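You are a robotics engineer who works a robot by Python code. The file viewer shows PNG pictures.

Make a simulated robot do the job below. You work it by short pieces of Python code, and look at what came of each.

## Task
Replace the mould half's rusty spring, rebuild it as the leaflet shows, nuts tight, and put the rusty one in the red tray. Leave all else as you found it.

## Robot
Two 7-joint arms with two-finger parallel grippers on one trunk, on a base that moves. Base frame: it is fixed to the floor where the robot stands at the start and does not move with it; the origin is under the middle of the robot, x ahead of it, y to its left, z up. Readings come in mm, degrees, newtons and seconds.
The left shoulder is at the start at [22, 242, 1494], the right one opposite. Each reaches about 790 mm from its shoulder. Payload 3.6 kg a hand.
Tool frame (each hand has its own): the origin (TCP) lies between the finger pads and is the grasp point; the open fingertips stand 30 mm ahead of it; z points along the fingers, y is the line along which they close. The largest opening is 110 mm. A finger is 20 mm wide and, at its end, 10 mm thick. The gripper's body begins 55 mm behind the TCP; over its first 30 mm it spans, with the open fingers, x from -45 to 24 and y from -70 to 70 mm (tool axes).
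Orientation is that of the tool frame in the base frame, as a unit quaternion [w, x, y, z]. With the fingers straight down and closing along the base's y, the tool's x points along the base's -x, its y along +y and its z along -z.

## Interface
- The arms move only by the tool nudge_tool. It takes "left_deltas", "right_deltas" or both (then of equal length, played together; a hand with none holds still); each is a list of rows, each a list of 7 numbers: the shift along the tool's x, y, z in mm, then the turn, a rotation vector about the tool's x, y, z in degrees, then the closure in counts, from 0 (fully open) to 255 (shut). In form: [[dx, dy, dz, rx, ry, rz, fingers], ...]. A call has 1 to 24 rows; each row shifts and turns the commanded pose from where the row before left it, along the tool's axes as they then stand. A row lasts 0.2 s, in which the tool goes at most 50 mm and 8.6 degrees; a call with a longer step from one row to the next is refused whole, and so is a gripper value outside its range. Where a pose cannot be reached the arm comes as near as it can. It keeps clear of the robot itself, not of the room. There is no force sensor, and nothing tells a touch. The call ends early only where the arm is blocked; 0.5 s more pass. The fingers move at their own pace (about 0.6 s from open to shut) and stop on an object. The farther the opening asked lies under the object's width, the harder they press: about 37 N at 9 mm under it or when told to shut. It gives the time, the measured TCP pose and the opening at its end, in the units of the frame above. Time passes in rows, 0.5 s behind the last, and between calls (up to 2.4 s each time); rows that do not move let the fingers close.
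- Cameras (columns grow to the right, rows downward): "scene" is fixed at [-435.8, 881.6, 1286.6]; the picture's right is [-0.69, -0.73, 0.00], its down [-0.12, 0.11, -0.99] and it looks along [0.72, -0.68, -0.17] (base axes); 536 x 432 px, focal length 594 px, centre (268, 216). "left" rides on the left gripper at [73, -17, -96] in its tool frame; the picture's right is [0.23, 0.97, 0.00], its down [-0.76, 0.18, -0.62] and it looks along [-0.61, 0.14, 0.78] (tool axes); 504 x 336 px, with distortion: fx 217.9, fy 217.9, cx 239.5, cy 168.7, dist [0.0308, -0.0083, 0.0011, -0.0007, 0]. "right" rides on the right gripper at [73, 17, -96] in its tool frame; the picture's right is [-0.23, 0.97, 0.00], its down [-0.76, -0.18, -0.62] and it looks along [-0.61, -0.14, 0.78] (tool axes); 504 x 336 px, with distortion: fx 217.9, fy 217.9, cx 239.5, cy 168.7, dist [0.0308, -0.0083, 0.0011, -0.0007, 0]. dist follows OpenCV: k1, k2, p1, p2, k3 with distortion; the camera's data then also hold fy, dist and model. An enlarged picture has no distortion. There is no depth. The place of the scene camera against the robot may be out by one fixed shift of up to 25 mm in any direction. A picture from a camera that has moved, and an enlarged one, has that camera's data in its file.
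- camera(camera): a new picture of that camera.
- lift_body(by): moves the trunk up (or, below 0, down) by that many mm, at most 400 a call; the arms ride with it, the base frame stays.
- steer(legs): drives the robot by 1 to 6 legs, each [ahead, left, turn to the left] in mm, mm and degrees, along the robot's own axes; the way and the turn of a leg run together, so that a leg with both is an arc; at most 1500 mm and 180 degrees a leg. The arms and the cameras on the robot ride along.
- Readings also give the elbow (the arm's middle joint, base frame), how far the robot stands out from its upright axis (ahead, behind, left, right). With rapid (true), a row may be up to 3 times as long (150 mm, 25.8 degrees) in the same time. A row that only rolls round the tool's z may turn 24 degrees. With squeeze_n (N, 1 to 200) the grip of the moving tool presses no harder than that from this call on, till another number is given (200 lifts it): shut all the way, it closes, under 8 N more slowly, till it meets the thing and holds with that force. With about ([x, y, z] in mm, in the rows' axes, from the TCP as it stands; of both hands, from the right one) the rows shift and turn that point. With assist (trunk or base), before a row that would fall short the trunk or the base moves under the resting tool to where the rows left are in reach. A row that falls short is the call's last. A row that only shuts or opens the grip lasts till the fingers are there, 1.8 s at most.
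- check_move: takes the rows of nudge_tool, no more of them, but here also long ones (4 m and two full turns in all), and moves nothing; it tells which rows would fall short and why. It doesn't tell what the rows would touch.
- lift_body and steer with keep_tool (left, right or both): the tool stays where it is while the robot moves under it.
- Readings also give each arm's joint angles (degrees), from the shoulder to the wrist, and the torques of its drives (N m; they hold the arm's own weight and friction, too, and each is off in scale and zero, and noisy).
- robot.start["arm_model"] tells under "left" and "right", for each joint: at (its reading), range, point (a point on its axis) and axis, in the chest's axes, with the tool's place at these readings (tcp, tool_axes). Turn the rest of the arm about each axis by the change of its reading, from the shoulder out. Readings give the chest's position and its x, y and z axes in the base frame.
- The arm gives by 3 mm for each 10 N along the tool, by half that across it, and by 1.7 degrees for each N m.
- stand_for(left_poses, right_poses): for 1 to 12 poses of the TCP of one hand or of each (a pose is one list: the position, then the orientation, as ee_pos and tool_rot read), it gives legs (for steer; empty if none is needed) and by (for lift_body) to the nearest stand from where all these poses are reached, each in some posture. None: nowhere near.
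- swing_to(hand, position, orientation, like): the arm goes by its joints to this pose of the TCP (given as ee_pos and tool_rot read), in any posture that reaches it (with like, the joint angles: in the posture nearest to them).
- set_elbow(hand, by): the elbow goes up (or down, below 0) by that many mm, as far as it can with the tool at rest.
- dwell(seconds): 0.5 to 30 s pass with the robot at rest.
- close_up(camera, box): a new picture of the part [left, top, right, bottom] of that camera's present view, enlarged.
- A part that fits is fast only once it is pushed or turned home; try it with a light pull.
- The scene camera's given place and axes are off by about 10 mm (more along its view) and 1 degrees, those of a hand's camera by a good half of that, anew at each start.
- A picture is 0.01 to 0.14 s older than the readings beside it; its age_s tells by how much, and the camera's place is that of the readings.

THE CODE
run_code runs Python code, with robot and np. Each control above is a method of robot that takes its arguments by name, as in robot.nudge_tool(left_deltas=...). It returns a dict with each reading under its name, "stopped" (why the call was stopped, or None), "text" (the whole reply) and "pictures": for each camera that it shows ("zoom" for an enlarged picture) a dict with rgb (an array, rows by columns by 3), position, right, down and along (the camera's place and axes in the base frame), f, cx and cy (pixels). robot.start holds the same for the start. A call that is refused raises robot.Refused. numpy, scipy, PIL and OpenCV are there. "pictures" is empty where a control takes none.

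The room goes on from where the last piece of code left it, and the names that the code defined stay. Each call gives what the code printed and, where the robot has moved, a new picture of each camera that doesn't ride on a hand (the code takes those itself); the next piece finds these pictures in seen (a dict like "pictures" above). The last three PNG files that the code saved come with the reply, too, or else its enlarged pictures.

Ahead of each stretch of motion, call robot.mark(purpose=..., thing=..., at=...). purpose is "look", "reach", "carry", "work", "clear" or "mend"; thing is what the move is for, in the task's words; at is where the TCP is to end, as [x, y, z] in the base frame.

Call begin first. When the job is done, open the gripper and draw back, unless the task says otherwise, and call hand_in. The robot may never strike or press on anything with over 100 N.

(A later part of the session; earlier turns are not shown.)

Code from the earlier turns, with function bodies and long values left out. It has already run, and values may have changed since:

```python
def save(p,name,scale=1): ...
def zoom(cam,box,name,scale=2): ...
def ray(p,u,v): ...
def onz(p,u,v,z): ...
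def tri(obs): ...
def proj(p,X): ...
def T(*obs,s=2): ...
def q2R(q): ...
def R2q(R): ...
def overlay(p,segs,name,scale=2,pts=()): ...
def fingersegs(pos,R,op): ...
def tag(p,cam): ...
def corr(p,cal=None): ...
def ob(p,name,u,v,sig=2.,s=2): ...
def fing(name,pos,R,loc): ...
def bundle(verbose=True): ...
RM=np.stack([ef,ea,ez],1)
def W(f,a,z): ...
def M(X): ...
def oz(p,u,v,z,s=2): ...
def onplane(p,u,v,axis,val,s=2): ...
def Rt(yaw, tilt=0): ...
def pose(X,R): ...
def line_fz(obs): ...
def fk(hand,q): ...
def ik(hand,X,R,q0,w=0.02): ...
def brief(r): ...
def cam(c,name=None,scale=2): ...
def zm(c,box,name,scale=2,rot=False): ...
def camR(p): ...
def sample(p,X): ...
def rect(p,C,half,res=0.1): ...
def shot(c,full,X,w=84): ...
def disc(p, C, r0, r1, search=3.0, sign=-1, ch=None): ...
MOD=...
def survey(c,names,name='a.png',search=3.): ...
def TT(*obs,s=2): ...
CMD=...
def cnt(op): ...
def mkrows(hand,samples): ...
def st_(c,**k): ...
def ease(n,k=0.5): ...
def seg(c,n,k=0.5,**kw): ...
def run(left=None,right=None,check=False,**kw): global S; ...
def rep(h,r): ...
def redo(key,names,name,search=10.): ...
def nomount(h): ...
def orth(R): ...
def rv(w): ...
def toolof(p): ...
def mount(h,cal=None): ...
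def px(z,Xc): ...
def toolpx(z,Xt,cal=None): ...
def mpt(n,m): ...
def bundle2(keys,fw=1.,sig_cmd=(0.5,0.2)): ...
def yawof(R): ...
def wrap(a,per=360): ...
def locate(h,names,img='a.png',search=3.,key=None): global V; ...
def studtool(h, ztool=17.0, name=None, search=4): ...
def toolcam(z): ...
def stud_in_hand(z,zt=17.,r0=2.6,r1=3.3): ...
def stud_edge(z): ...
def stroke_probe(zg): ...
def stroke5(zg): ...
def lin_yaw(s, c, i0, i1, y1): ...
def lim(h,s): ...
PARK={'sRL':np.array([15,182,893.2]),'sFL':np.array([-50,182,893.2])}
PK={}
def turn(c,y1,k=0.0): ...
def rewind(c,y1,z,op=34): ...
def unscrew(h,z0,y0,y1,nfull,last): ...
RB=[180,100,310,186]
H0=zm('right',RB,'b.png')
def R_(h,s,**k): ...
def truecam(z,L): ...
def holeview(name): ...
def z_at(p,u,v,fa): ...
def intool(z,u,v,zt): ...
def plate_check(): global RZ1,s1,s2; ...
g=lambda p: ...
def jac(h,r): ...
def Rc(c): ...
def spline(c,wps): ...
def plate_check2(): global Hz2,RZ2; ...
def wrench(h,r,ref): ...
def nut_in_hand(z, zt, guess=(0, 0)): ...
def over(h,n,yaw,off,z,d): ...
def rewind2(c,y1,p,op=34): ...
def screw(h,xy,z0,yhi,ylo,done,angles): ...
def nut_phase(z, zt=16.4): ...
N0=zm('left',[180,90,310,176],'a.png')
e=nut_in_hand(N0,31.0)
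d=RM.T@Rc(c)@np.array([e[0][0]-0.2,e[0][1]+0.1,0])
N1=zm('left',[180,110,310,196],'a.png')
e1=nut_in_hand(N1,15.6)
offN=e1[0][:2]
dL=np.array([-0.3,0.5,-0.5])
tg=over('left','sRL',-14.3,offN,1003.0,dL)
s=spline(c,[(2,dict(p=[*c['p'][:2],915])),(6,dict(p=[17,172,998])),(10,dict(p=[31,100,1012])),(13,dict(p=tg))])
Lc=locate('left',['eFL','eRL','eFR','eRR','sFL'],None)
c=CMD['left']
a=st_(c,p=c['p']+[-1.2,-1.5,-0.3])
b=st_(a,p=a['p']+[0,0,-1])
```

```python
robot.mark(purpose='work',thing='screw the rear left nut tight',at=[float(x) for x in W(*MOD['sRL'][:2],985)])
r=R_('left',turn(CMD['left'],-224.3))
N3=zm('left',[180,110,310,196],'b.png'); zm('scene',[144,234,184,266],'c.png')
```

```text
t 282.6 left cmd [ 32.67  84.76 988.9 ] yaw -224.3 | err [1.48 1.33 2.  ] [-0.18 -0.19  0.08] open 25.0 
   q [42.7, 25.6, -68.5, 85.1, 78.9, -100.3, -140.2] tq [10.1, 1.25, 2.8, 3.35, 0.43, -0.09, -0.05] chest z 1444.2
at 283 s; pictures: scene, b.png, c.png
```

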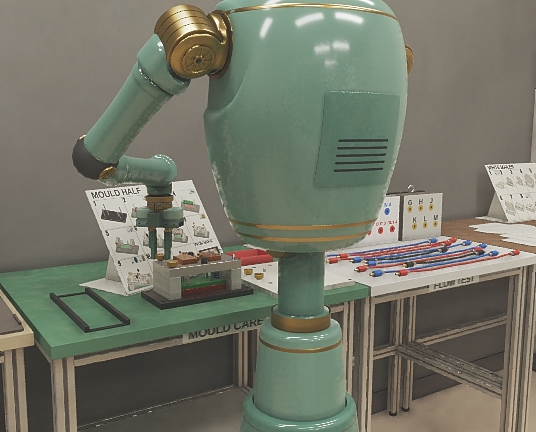

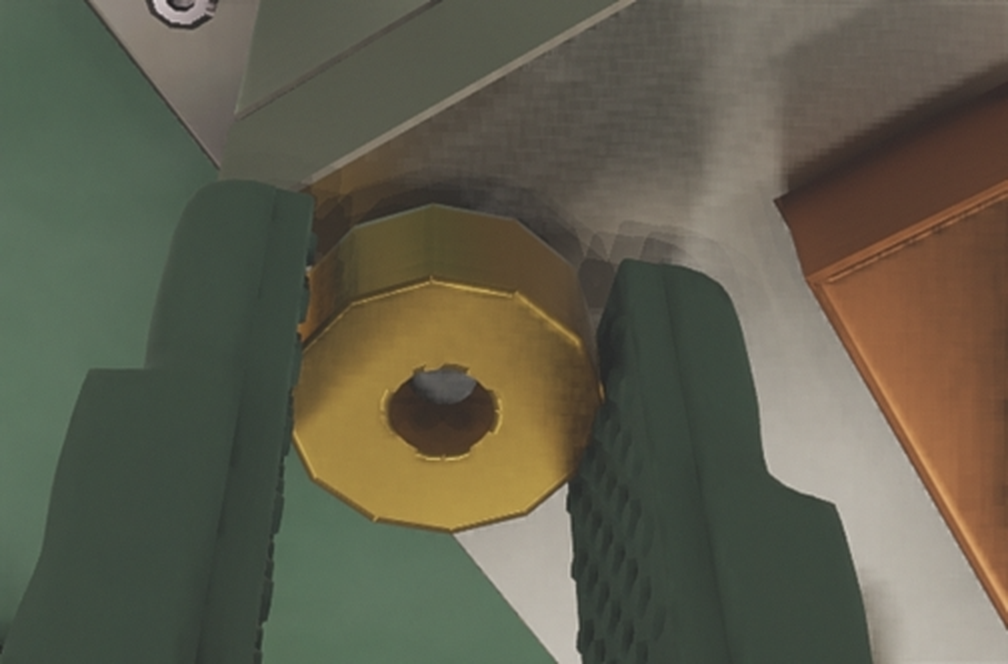

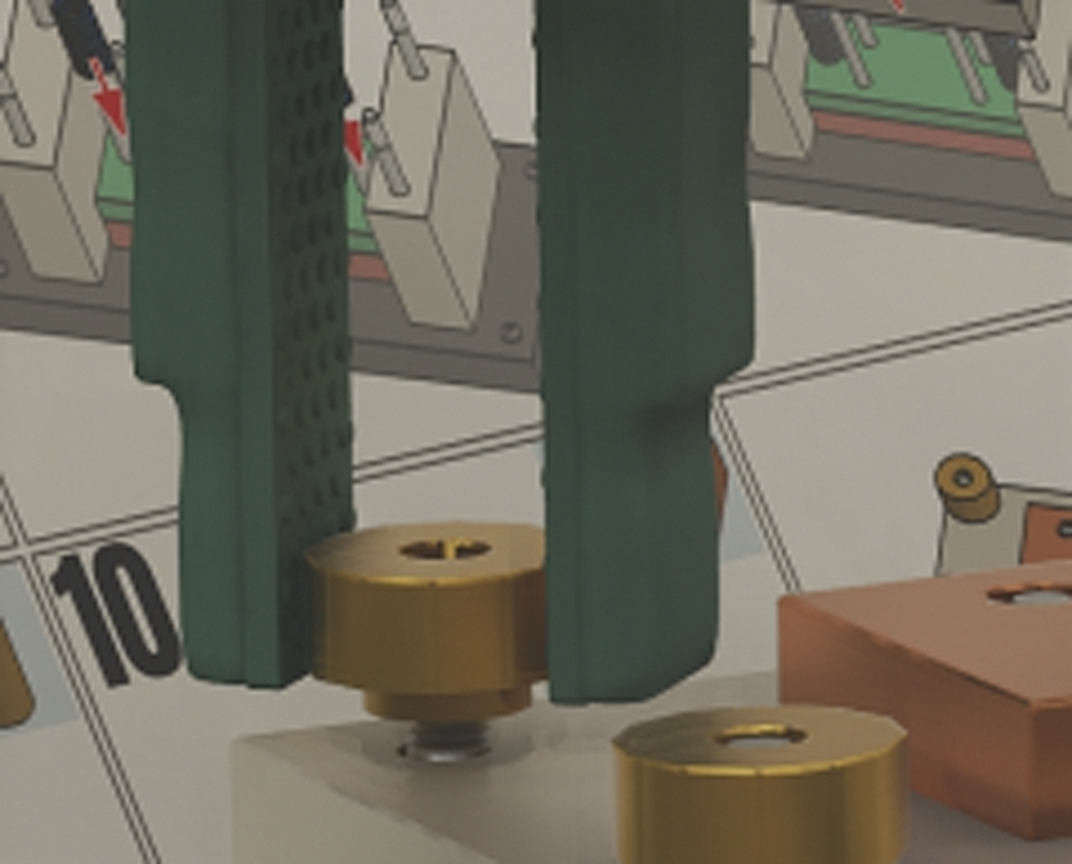

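```python
def finish(h,xy,z0,yhi,done,box):
    r=R_(h,rewind2(CMD[h],yhi,[xy[0],xy[1],z0+(1440-done)/360*1.25-0.5]))
    g=st_(CMD[h],op=10); a=turn(g,yhi-(1436-done)); b=seg(a[-1],4,k=0,yaw=yhi-(1464-done))
    r=R_(h,[g]+a+b); done=1464
    for i in range(8):
        z=zm(h,box,'b.png'); ph=nut_phase(z); tq=r[h+'_joint torques'][6]; print(done,'phase',ph,'torque',tq)
        if abs(ph[0])>4.5 and abs(tq)>0.25: return done
        c=CMD[h]; r=R_(h,[st_(c,yaw=c['yaw']-9)]); done+=9
    print('not yet tight'); return done
xy=[33.3,85.7]
done=screw('left',xy,985.7,105.7,-224.3,210,[330,330,330]); print(done)
if done==1200: print(finish('left',xy,985.7,105.7,done,[180,110,310,196]))
zm('scene',[144,234,184,266],'c.png')
```

```text
t 286.4 left cmd [ 33.3   85.7  989.67] yaw 105.7 | err [-1.03  0.64 -0.17] [-0.33  0.34  0.35] open 34.3 
   q [17.4, -1.3, -17.5, 84.7, 48.9, -126.3, 168.2] tq [10.92, -1.77, 0.33, 6.51, -0.04, 0.02, 0.01] chest z 1444.4
t 290.1 left cmd [ 33.3   85.7  989.67] yaw -224.3 | err [-1.61  1.55 -2.27] [0.21 0.3  0.08] open 25.2 
   q [40.6, 24.8, -65.7, 84.6, 77.9, -102.4, -140.8] tq [15.9, 1.15, 6.23, 4.95, -0.43, 0.1, -0.03] chest z 1444.7
t 294.1 left cmd [ 33.3   85.7  988.53] yaw 105.7 | err [ 0.3   2.22 -0.83] [-0.1   0.06 -0.06] open 34.1 
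   q [16.0, -6.5, -11.5, 84.8, 41.3, -125.9, 161.8] tq [11.38, -3.1, -0.19, 5.91, -0.06, 0.02, 0.04] chest z 1443.9
t 297.9 left cmd [ 33.3   85.7  988.53] yaw -224.3 | err [ 0.22  1.59 -2.23] [ 0.03  0.11 -0.28] open 25.2 
   q [40.0, 24.5, -64.8, 84.5, 77.5, -102.5, -141.5] tq [15.43, 0.37, 6.82, 4.85, -0.3, -0.15, -0.06] chest z 1444.4
t 302.0 left cmd [ 33.3   85.7  987.38] yaw 105.7 | err [ 0.17  0.77 -2.48] [ 0.1  -0.06  0.11] open 34.0 
   q [15.9, -7.1, -11.1, 84.1, 39.8, -125.0, 161.0] tq [11.41, -2.29, -0.81, 6.31, 0.02, -0.02, -0.08] chest z 1444.4
t 305.8 left cmd [ 33.3   85.7  987.38] yaw -224.3 | err [ 0.49  1.24 -2.78] [ 0.14  0.08 -0.28] open 25.2 
   q [40.2, 24.5, -65.3, 84.1, 77.3, -101.8, -141.8] tq [15.19, 2.0, 5.84, 4.21, -0.14, -0.62, -0.07] chest z 1444.9
1200
t 309.7 left cmd [ 33.3   85.7  986.03] yaw 105.7 | err [-0.24  1.3  -1.33] [-0.04  0.16 -0.06] open 34.3 
   q [16.0, -6.5, -11.5, 84.0, 40.7, -124.9, 161.3] tq [11.2, -3.09, -0.14, 6.3, 0.11, -0.12, 0.01] chest z 1445.1
t 313.4 left cmd [ 33.3   85.7  986.03] yaw -158.3 | err [-0.13  0.2  -1.73] [0.01 0.36 0.48] open 25.4 
   q [36.6, 22.6, -59.3, 83.9, 75.2, -105.8, -76.4] tq [15.28, 1.58, 5.59, 5.21, -0.76, -0.88, -0.36] chest z 1443.3
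1464 phase (np.float64(-2.0), np.float64(0.03)) torque -0.36
t 314.3 left cmd [ 33.3   85.7  986.03] yaw -167.3 | err [ 0.22  1.59 -2.93] [-0.02  0.11  0.41] open 25.5 
   q [37.2, 23.0, -60.3, 84.0, 75.4, -104.9, -85.3] tq [15.33, 1.49, 5.27, 4.72, -0.66, -0.79, -0.48] chest z 1443.3
1473 phase (np.float64(-5.25), np.float64(0.026)) torque -0.48
1473
at 314 s; pictures: scene, b.png, c.png
```

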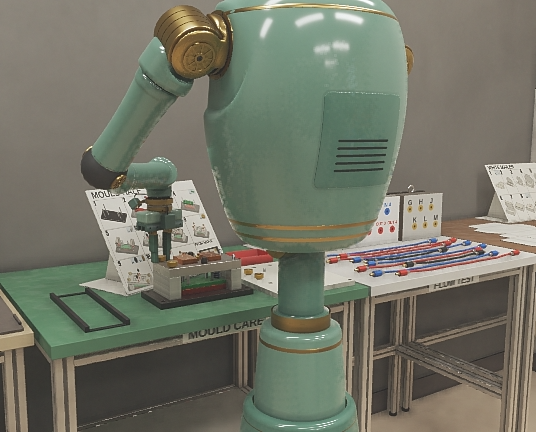

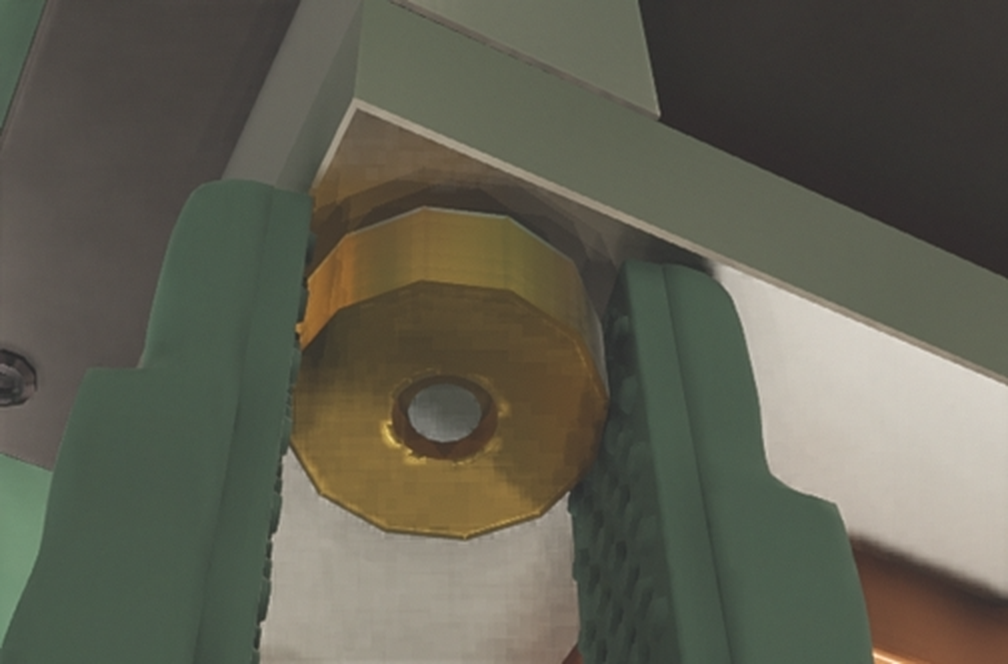

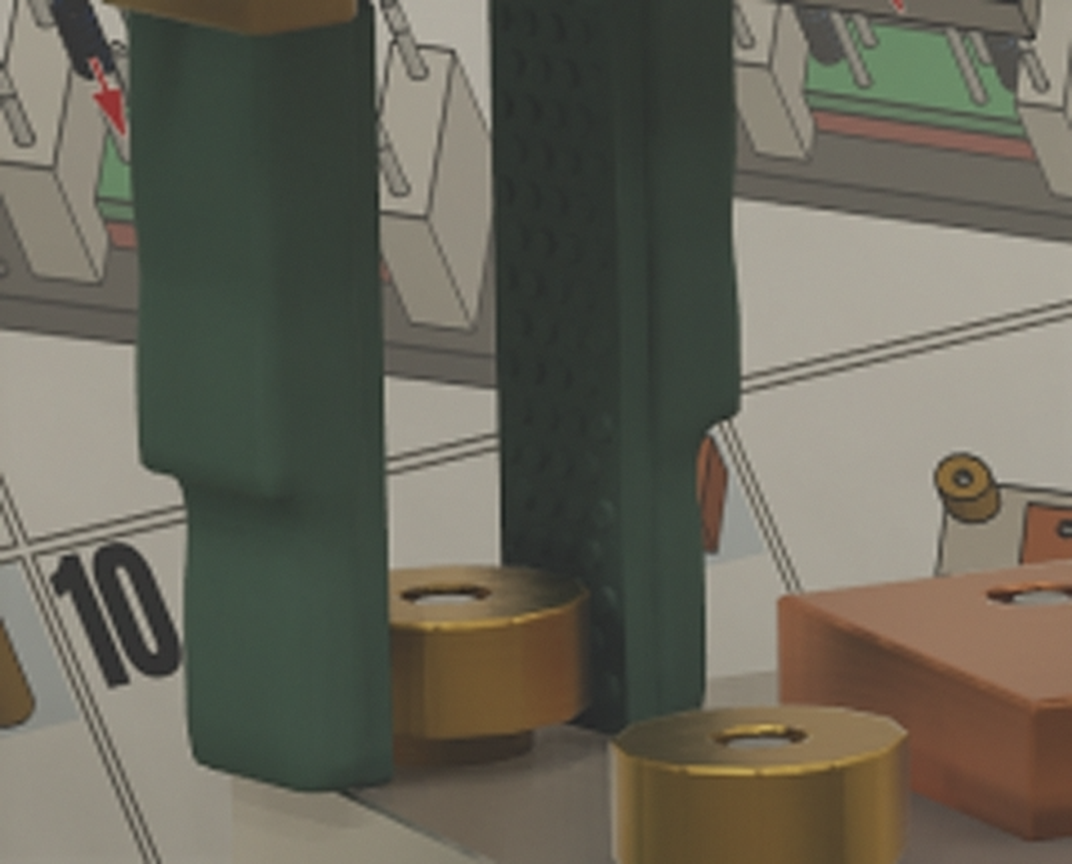

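```python
robot.mark(purpose='clear',thing='the rear left nut',at=[float(x) for x in W(-100,235,1050)])
run(left=[st_(CMD['left'],op=35)])
c=CMD['left']
s=spline(c,[(2,dict(p=[*c['p'][:2],1008])),(11,dict(p=[-100,235,1050],op=60))]); lin_yaw(s,c,1,11,-90); print(lim('left',s))
R_('left',s)
robot.mark(purpose='reach',thing='the rear right nut',at=[float(x) for x in W(*PARK['sRR'])])
R_('right',spline(CMD['right'],[(7,dict(p=[75,-200,921],yaw=90,op=35))]))
RB2=[180,80,310,166]
N0=zm('right',RB2,'a.png'); e=nut_in_hand(N0,32.0); print(e, 'at release',nut_in_hand(PK['sRR'],16.3),'on stud',nut_in_hand(H0,15.8))
```

```text
t 314.8 left cmd [ 33.3   85.7  986.03] yaw -167.3 | err [ 1.2   2.29 -1.53] [-0.11 -0.02 -0.17] open 35.5 
   q [37.3, 23.1, -60.2, 84.0, 75.7, -105.1, -85.8] tq [13.35, 0.46, 4.25, 4.75, -0.02, -0.1, -0.08] chest z 1442.8
(11, np.float64(33.6), np.float64(7.7))
t 317.5 left cmd [-100.  235. 1050.] yaw -90.0 | err [ 0.5   0.98 -0.6 ] [ 0.   0.  -0.1] open 59.4 
   q [16.1, 59.4, -46.3, 124.5, 82.5, -104.2, -5.3] tq [7.74, 7.12, 4.75, 4.04, 0.06, -0.18, -0.07] chest z 1443.9
t 319.9 right cmd [  75. -200.  921.] yaw 90.0 | err [0.98 0.08 0.8 ] [-0.07 -0.09 -0.01] open 35.0 
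   q [24.8, -6.5, -8.2, 58.9, 146.2, 100.7, 69.7] tq [12.73, -2.76, 0.48, 4.01, -0.05, -0.03, -0.03] chest z 1443.8
(array([-0.74,  0.71, 32.  ]), np.float64(4.39), 0.135) at release (array([ 0.87,  0.45, 16.3 ]), np.float64(4.03), 0.143) on stud (array([-0.21, -0.2 , 15.8 ]), np.float64(4.36), 0.005)
at 320 s; pictures: scene, a.png
```

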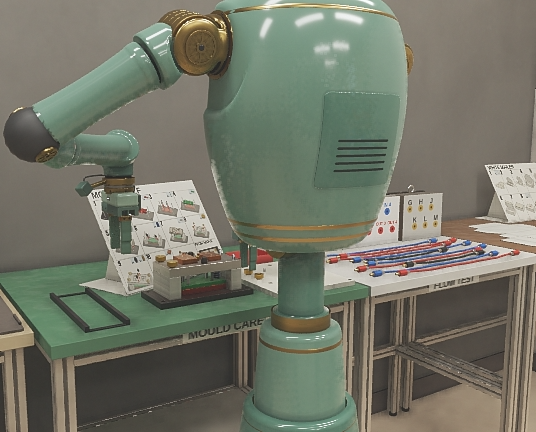

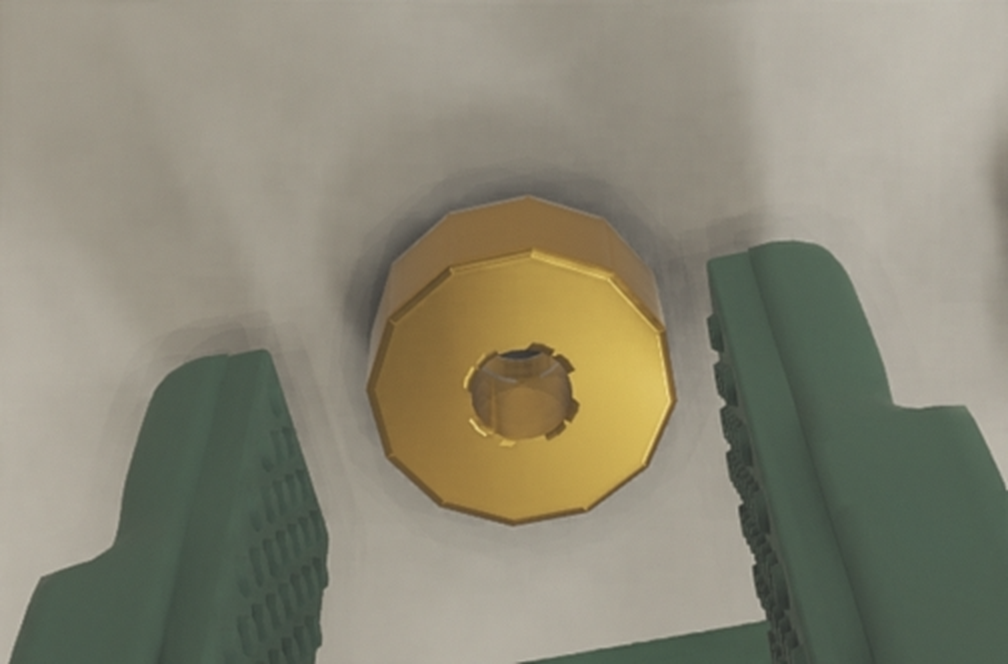

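```python
P_=np.array([intool(N0,u,v,32.6) for u,v in((367,389),(677,398),(515,525))]); cen=(P_[0]+P_[1])/2; print(cen,np.linalg.norm(P_[0]-P_[1]),np.linalg.norm(P_[2]-cen))
P0_=np.array([intool(H0,u,v,16.4) for u,v in((339,332),(679,345),(499,480))]); cen0=(P0_[0]+P0_[1])/2; print(cen0,np.linalg.norm(P0_[0]-P0_[1]),np.linalg.norm(P0_[2]-cen0))
c=CMD['right']; d=RM.T@Rc(c)@np.array([cen[0],cen[1],0]); print(d)
R_('right',seg(c,3,p=[c['p'][0]+d[0],c['p'][1]+d[1],905.0]))
robot.mark(purpose='carry',thing='the rear right nut, onto its stud',at=[float(x) for x in W(*MOD['sRR'][:2],990)])
run(right=[st_(CMD['right'],op=10)])
N1=zm('right',RB,'a.png')
dR=np.array([0.0,0.6,0.0])
c=CMD['right']; tg=over('right','sRR',165.4,[0,0],1003.5,dR)
s=spline(c,[(2,dict(p=[*c['p'][:2],926])),(6,dict(p=[70,-188,998])),(10,dict(p=[39,-102,1012])),(13,dict(p=tg))]); lin_yaw(s,c,3,12,165.4); print(lim('right',s))
R_('right',s)
Lc=locate('right',['eFL','eRL','eFR','eRR','sFR'],None); print('tcp-stud',Lc['p']+RM.T@Lc['R']@np.array([0,0,32])-MOD['sRR'])
N2=zm('right',RB2,'b.png'); zm('scene',[200,230,240,262],'c.png')
```

```text
[-0.43  1.31 32.6 ] 26.867671833326135 13.52692746060901
[-0.07 -0.14 16.4 ] 26.969497244249222 13.994999588639192
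[-1.31  0.43  0.  ]
t 321.1 right cmd [  73.69 -199.57  905.  ] yaw 90.0 | err [-0.39 -0.75  0.  ] [-0.07 -0.09 -0.01] open 35.0 
   q [25.2, -7.3, -6.6, 54.9, 146.9, 96.1, 71.1] tq [12.98, -2.89, 0.24, 4.15, -0.02, -0.08, 0.0] chest z 1443.8
t 321.6 right cmd [  73.69 -199.57  905.  ] yaw 90.0 | err [-0.01 -0.57 -0.5 ] [-0.09  0.07 -0.01] open 25.4 
   q [25.4, -7.3, -6.6, 54.7, 146.9, 95.9, 71.2] tq [12.64, -2.42, 0.17, 4.17, -0.08, -0.13, 0.0] chest z 1443.7
(13, np.float64(29.4), np.float64(8.4))
t 324.6 right cmd [  33.72  -86.1  1003.5 ] yaw 165.4 | err [-1.1  -0.19  2.5 ] [-0.11  0.12  0.23] open 25.2 
   q [24.0, -6.9, -31.5, 77.2, 142.5, 125.3, 3.5] tq [11.52, -4.96, 1.68, 4.74, -0.06, -0.11, -0.03] chest z 1444.3
eFL [-17.24  32.8  966.19] r 2.79 e 0.047 sc 7.6
eRL [ 12.65  32.89 966.19] r 2.74 e 0.033 sc 8.4
eFR [-20.37 -33.84 966.19] r 2.59 e 0.186 sc 0.6
eRR [ 15.24 -34.32 966.19] r 3.42 e 0.309 sc 0.1
sFR [-41.05 -86.83 967.99] r 3.02 e 0.156 sc 0.4
right used ['eFL', 'eRL'] chi2 1.7 
 true [  33.08  -86.29 1005.13] true-cmd [-0.64 -0.19  1.63] dyaw 0.23 lean deg [-0.08 -0.08]
tcp-stud [-0.69 -0.84  5.14]
at 325 s; pictures: scene, a.png, b.png, c.png
```

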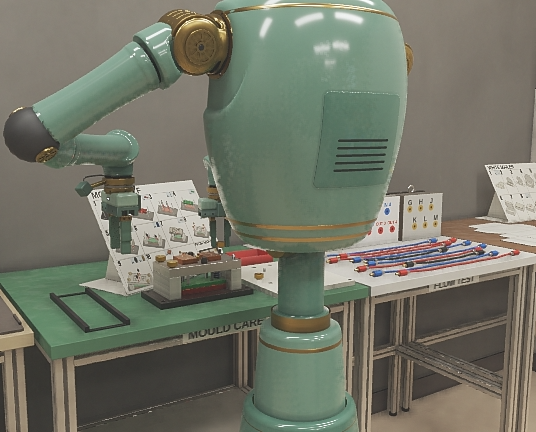

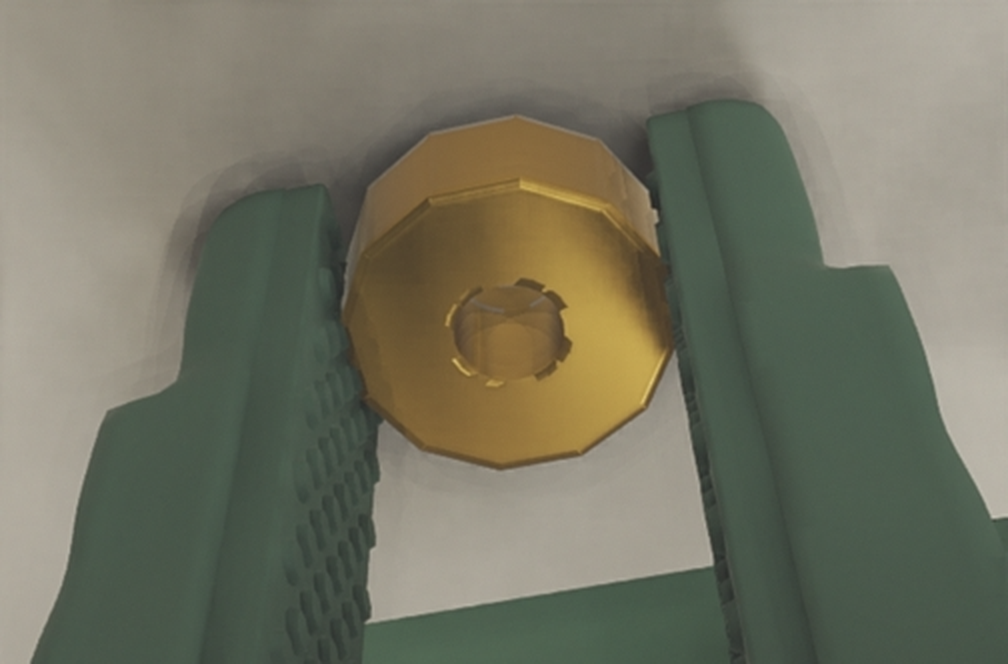

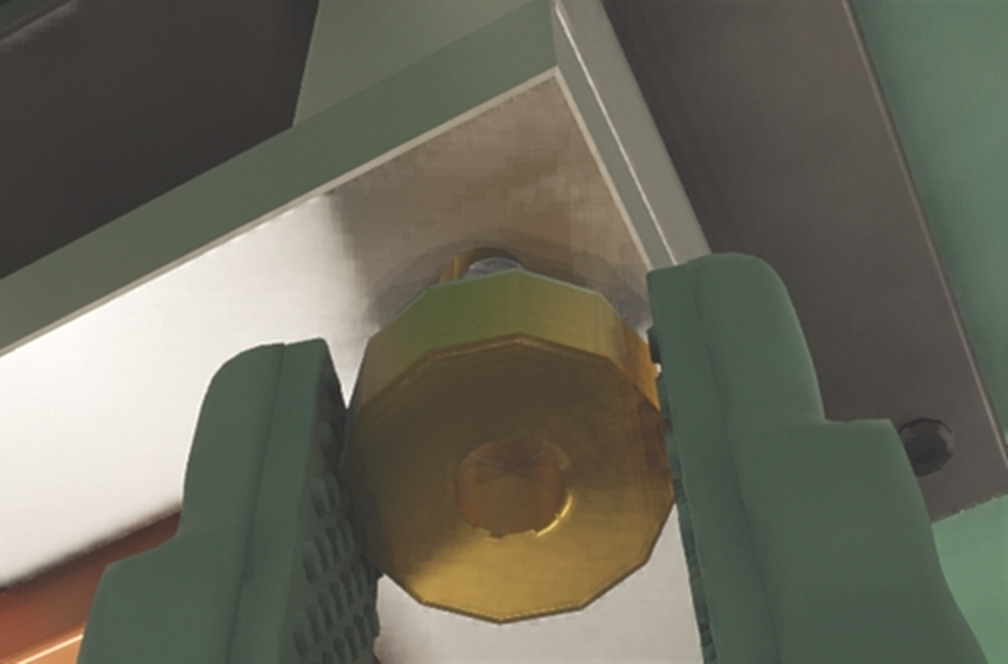

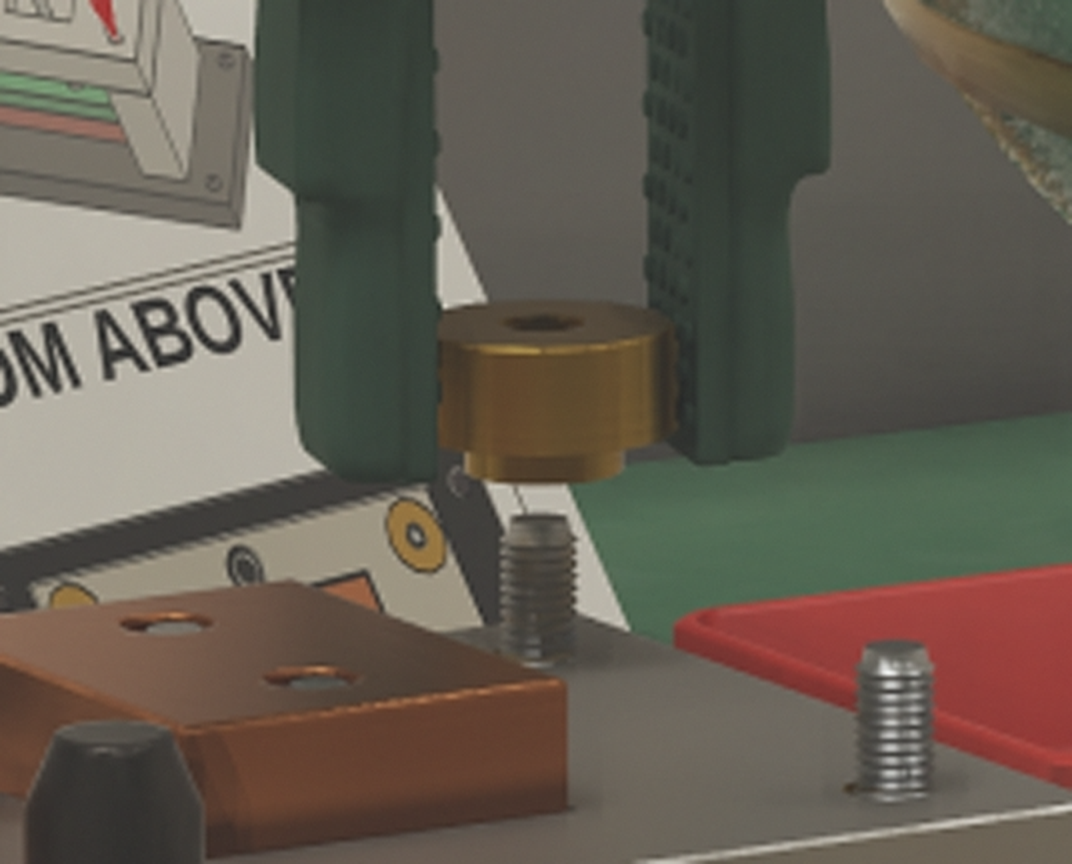

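```python
c=CMD['right']; a=st_(c,p=c['p']+[-0.1,0.8,-2.0])
r=R_('right',[a]+seg(a,5,k=0.4,p=[a['p'][0],a['p'][1],987.0]))
N3=zm('right',RB,'b.png'); zm('scene',[200,230,240,262],'c.png')
```

```text
t 326.1 right cmd [ 33.62 -85.3  987.  ] yaw 165.4 | err [-0.67 -0.02  3.9 ] [-0.11  0.    0.23] open 25.2 
   q [23.2, -8.2, -29.9, 74.4, 142.8, 121.0, 4.6] tq [8.8, -6.04, 0.1, 2.77, 0.51, 0.02, 0.03] chest z 1443.6
at 326 s; pictures: scene, b.png, c.png
```

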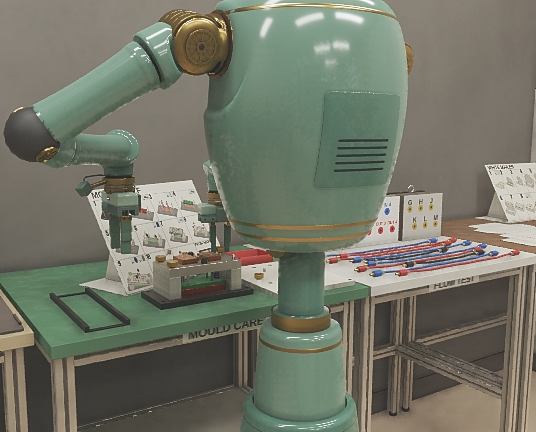

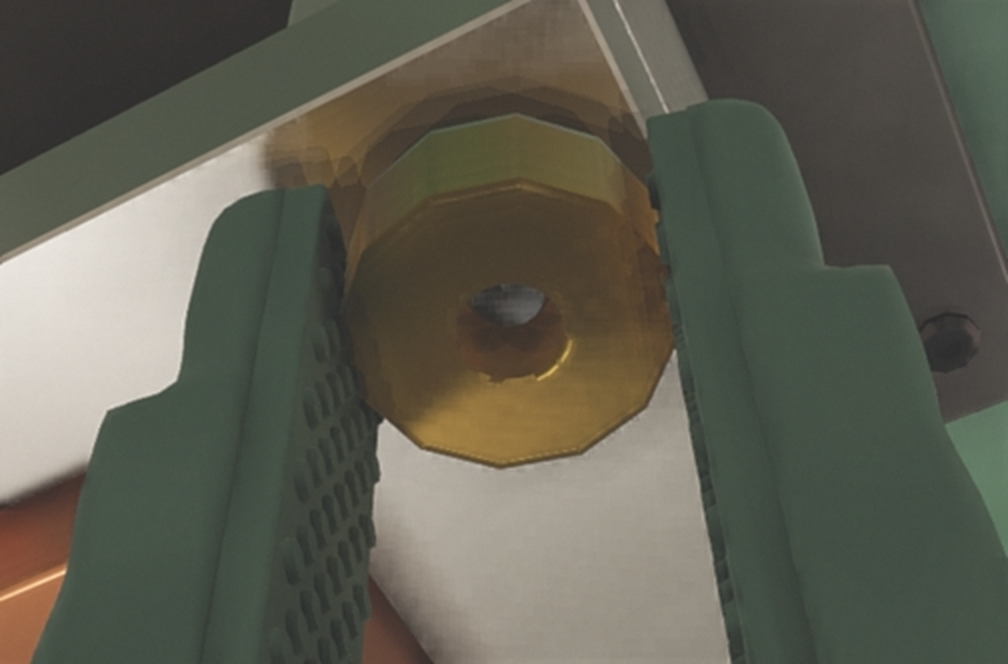

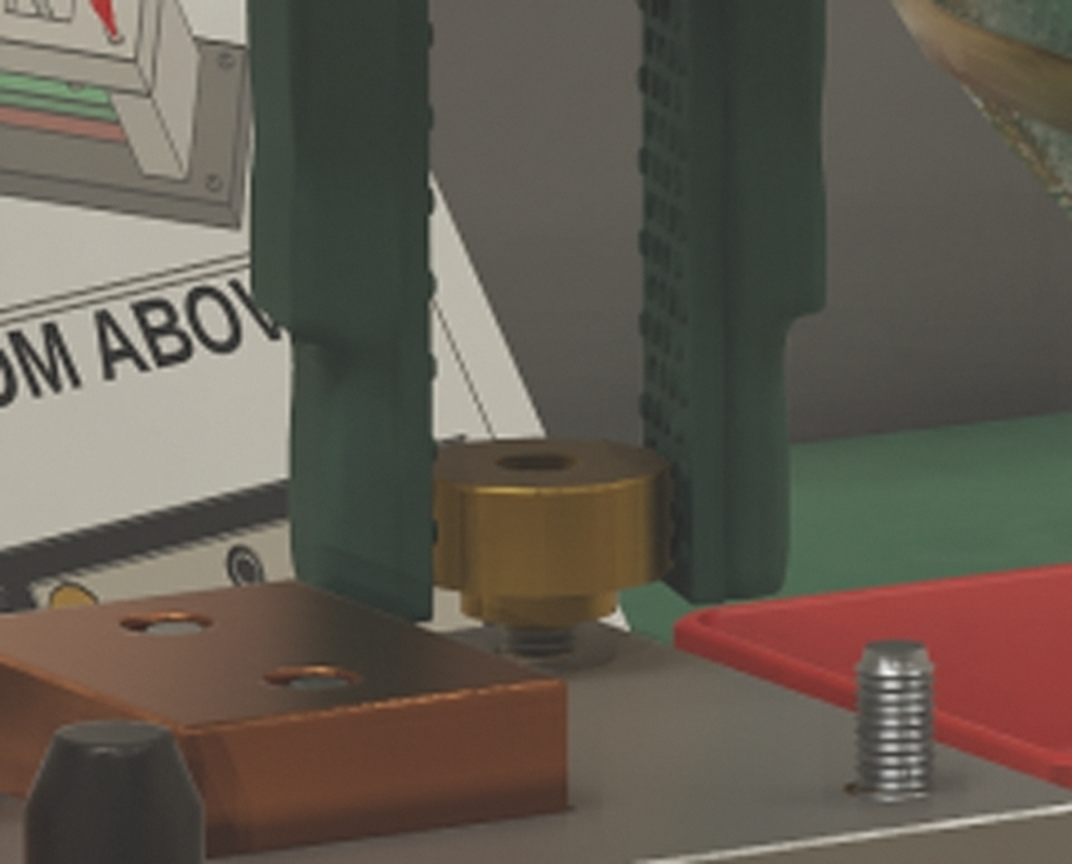

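```python
robot.mark(purpose='work',thing='screw the rear right nut tight',at=[float(v) for v in W(33.62,-86.0,985.4)])
z0=zm('scene',[200,230,240,262],'a.png')
r=R_('right',turn(CMD['right'],15.4))
z1=zm('scene',[200,230,240,262],'c.png')
z=zm('right',RB,'b.png')
```

```text
t 328.0 right cmd [ 33.62 -85.3  987.  ] yaw 15.4 | err [-0.41 -0.88  2.  ] [0.   0.   0.46] open 25.2 
   q [22.8, -8.9, -28.7, 74.6, 141.5, 121.3, 153.2] tq [8.47, -5.13, 0.68, 3.26, 0.13, 0.32, -0.03] chest z 1442.2
at 328 s; pictures: scene, a.png, c.png, b.png
```

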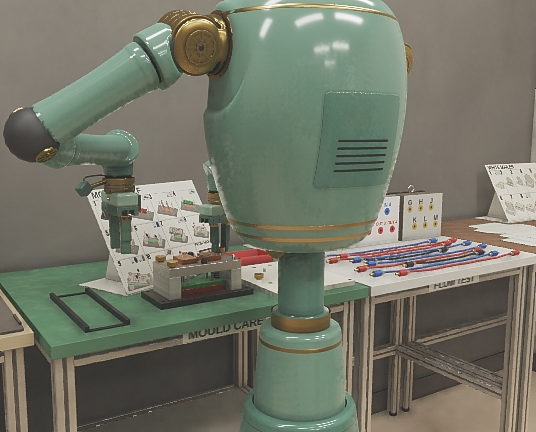

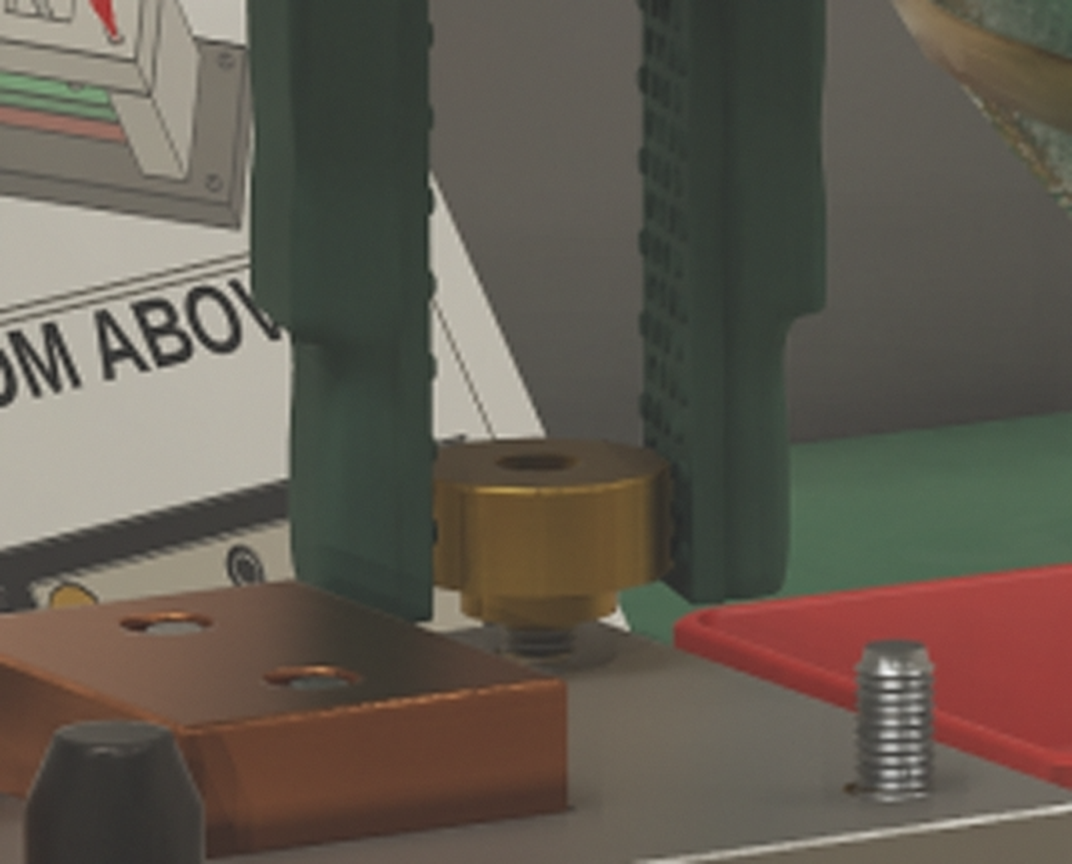

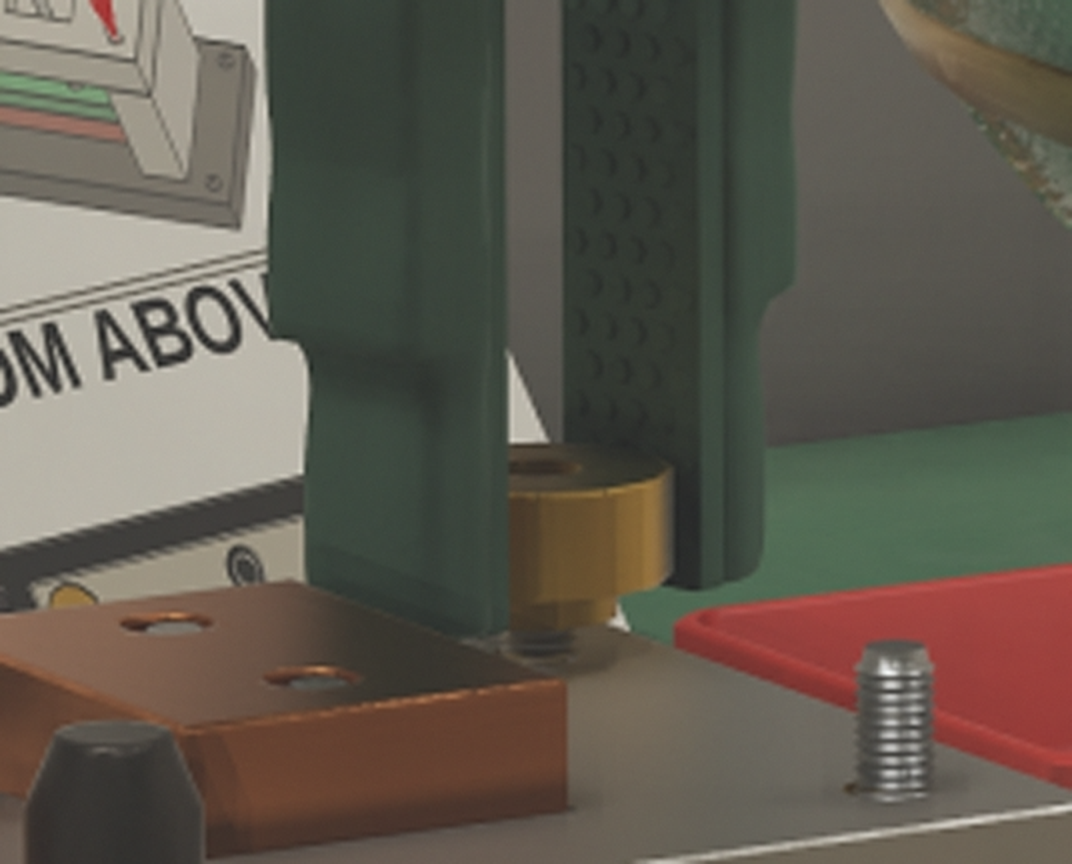

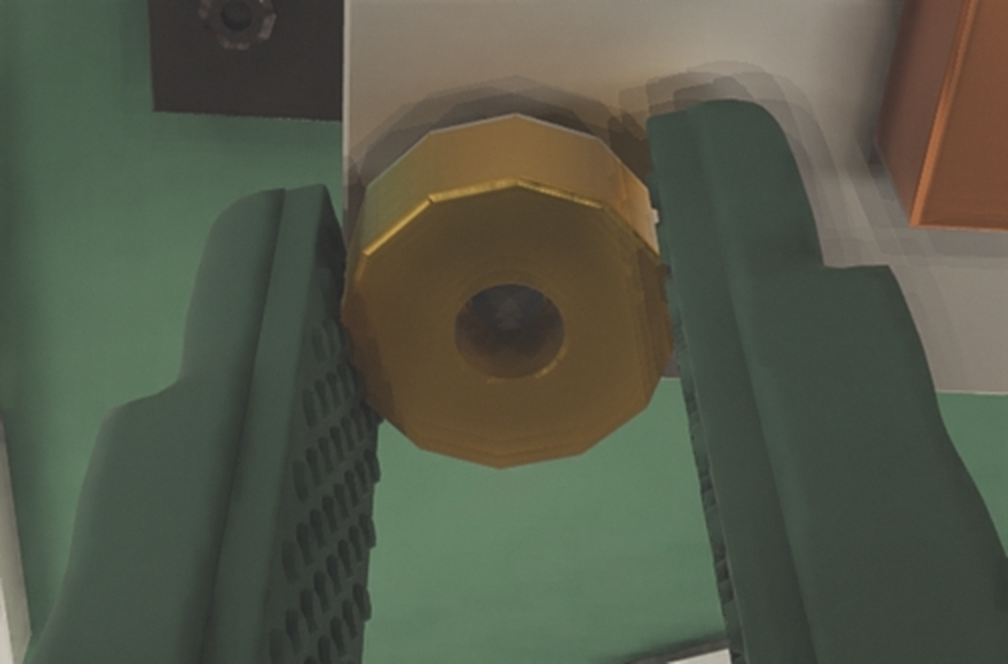

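```python
print(robot.start['arm_model']['right'] if False else [j['range'] for j in robot.start['arm_model']['right']['joints']] if 'joints' in robot.start['arm_model']['right'] else robot.start['arm_model']['right'].keys())
xy=[33.62,-86.0]
done=screw('right',xy,985.4,345.4,15.4,150,[330,330,330]); print(done)
z1=zm('scene',[200,230,240,262],'c.png')
z=zm('right',RB,'b.png'); print(nut_phase(z))
```

```text
dict_keys(['at', 'range', 'point', 'axis', 'slides', 'tcp', 'tool_axes'])
t 331.9 right cmd [ 33.62 -86.   989.58] yaw 345.4 | err [-0.32  0.45  0.92] [-0.12 -0.23  0.34] open 34.1 
   q [27.6, -1.7, -40.5, 74.7, 155.5, 118.7, -166.0] tq [12.23, -3.54, 2.22, 4.51, 0.0, 0.01, -0.01] chest z 1445.1
t 335.6 right cmd [ 33.62 -86.   989.58] yaw 15.4 | err [-0.99 -0.29 -0.18] [0.09 0.14 0.23] open 25.2 
   q [22.5, -9.2, -28.0, 74.7, 140.9, 121.5, 152.8] tq [11.26, -3.98, 1.21, 4.46, -0.43, 0.11, 0.03] chest z 1443.1
t 339.4 right cmd [ 33.62 -86.   988.43] yaw 345.4 | err [-0.65 -1.04  0.87] [0.12 0.11 0.48] open 34.4 
   q [27.8, -1.4, -40.7, 74.6, 156.3, 118.6, -165.7] tq [12.14, -4.37, 2.48, 4.32, 0.02, 0.02, -0.05] chest z 1443.5
t 343.0 right cmd [ 33.62 -86.   988.43] yaw 15.4 | err [-0.03 -0.01 -0.03] [ 0.09  0.14 -0.11] open 25.1 
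   q [22.5, -9.4, -27.7, 74.3, 141.0, 120.9, 153.1] tq [11.93, -4.34, 1.39, 4.31, -0.34, 0.23, 0.03] chest z 1443.5
t 346.9 right cmd [ 33.62 -86.   987.29] yaw 345.4 | err [-0.15 -0.44  1.21] [-0.   -0.11  0.34] open 34.2 
   q [27.9, -1.2, -41.3, 74.4, 156.8, 118.1, -165.0] tq [12.74, -4.05, 2.62, 3.99, -0.04, 0.02, -0.08] chest z 1443.6
t 350.6 right cmd [ 33.62 -86.   987.29] yaw 15.4 | err [-0.34  0.04  0.51] [-0.16  0.2   0.11] open 25.3 
   q [22.6, -8.9, -28.6, 74.3, 141.8, 120.8, 153.7] tq [12.73, -4.44, 1.56, 6.12, -0.35, 0.12, 0.03] chest z 1444.0
1140
(np.float64(-0.5), np.float64(0.022))
at 351 s; pictures: scene, c.png, b.png
```

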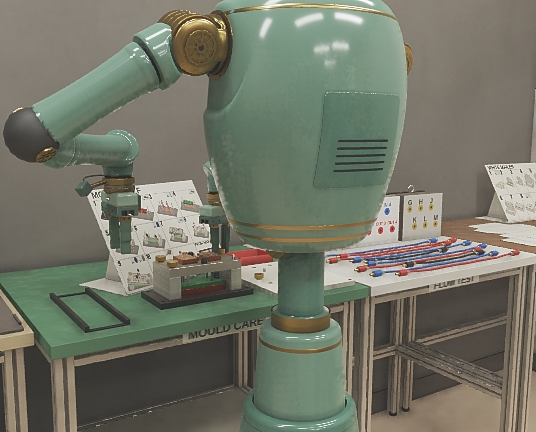

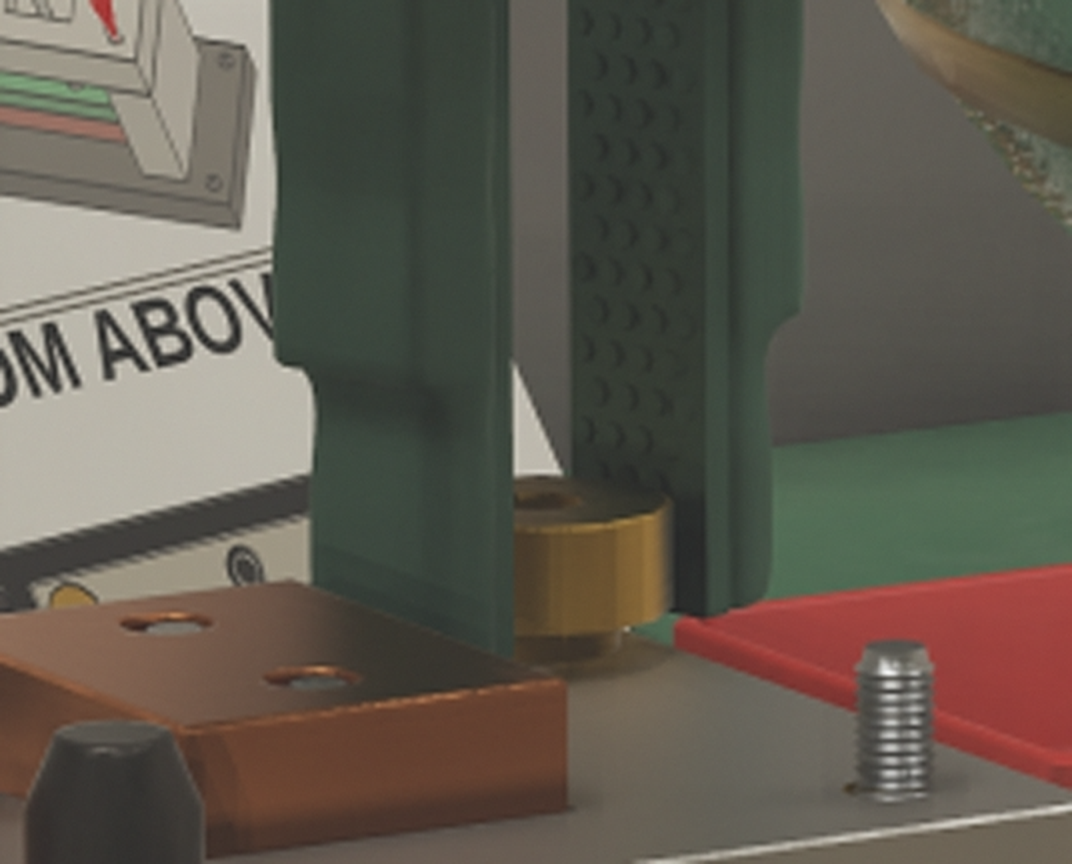

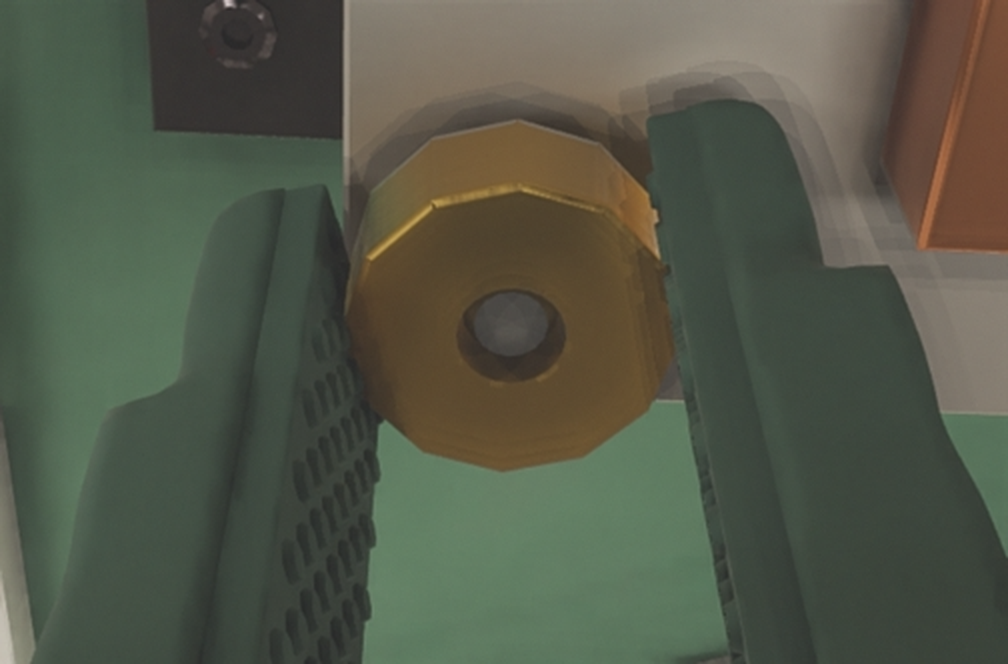

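```python
print(robot.start['arm_model']['right']['range'])
try:
    done=finish('right',xy,985.4,345.4,1140,RB); print(done)
except Exception as e: print('ERR',e)
z1=zm('scene',[200,230,240,262],'c.png')
print(CMD['right'])
```

```text
[[-66.0, 170.0], [-23.0, 147.0], [-147.0, 147.0], [2.0, 144.0], [-164.0, 164.0], [-164.0, 164.0], [-172.0, 172.0]]
t 354.9 right cmd [ 33.62 -86.   985.94] yaw 345.4 | err [-1.42 -0.17  1.26] [-0.12 -0.23  0.34] open 34.1 
   q [27.8, -1.2, -41.4, 74.5, 156.7, 117.9, -164.8] tq [11.93, -4.04, 2.59, 4.07, -0.04, 0.07, 0.01] chest z 1445.4
t 359.3 right cmd [ 33.62 -86.   985.94] yaw 21.4 | err [-0.35 -0.47 -0.84] [-0.03  0.11  0.44] open 25.1 
   q [22.8, -8.7, -29.0, 73.7, 142.6, 120.0, 148.0] tq [13.21, -4.39, 1.29, 5.05, -0.18, 0.08, 0.32] chest z 1445.2
1464 phase (np.float64(-2.5), np.float64(0.018)) torque 0.32
t 360.4 right cmd [ 33.62 -86.   985.94] yaw 12.4 | err [-0.46 -0.39 -0.84] [0.07 0.25 0.59] open 25.3 
   q [22.4, -9.5, -27.7, 73.7, 141.2, 120.2, 155.9] tq [14.53, -6.22, 1.03, 7.08, -0.35, 0.16, 0.23] chest z 1445.5
1473 phase (np.float64(-6.25), np.float64(0.028)) torque 0.23
t 361.0 right cmd [ 33.62 -86.   985.94] yaw 3.4 | err [0.96 0.69 0.56] [0.19 0.37 0.53] open 26.0 
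   q [23.0, -8.9, -28.6, 73.6, 142.4, 120.5, 165.4] tq [14.57, -5.48, 1.67, 6.38, -0.63, -0.32, 0.27] chest z 1442.2
1482 phase (np.float64(-14.75), np.float64(0.032)) torque 0.27
1482
{'p': array([ 33.62, -86.  , 985.94]), 'yaw': np.float64(3.3999999999999773), 'tilt': np.float64(0.0), 'op': np.float64(10.0), 'roll': np.float64(0.0)}
at 361 s; pictures: scene, b.png, c.png
```

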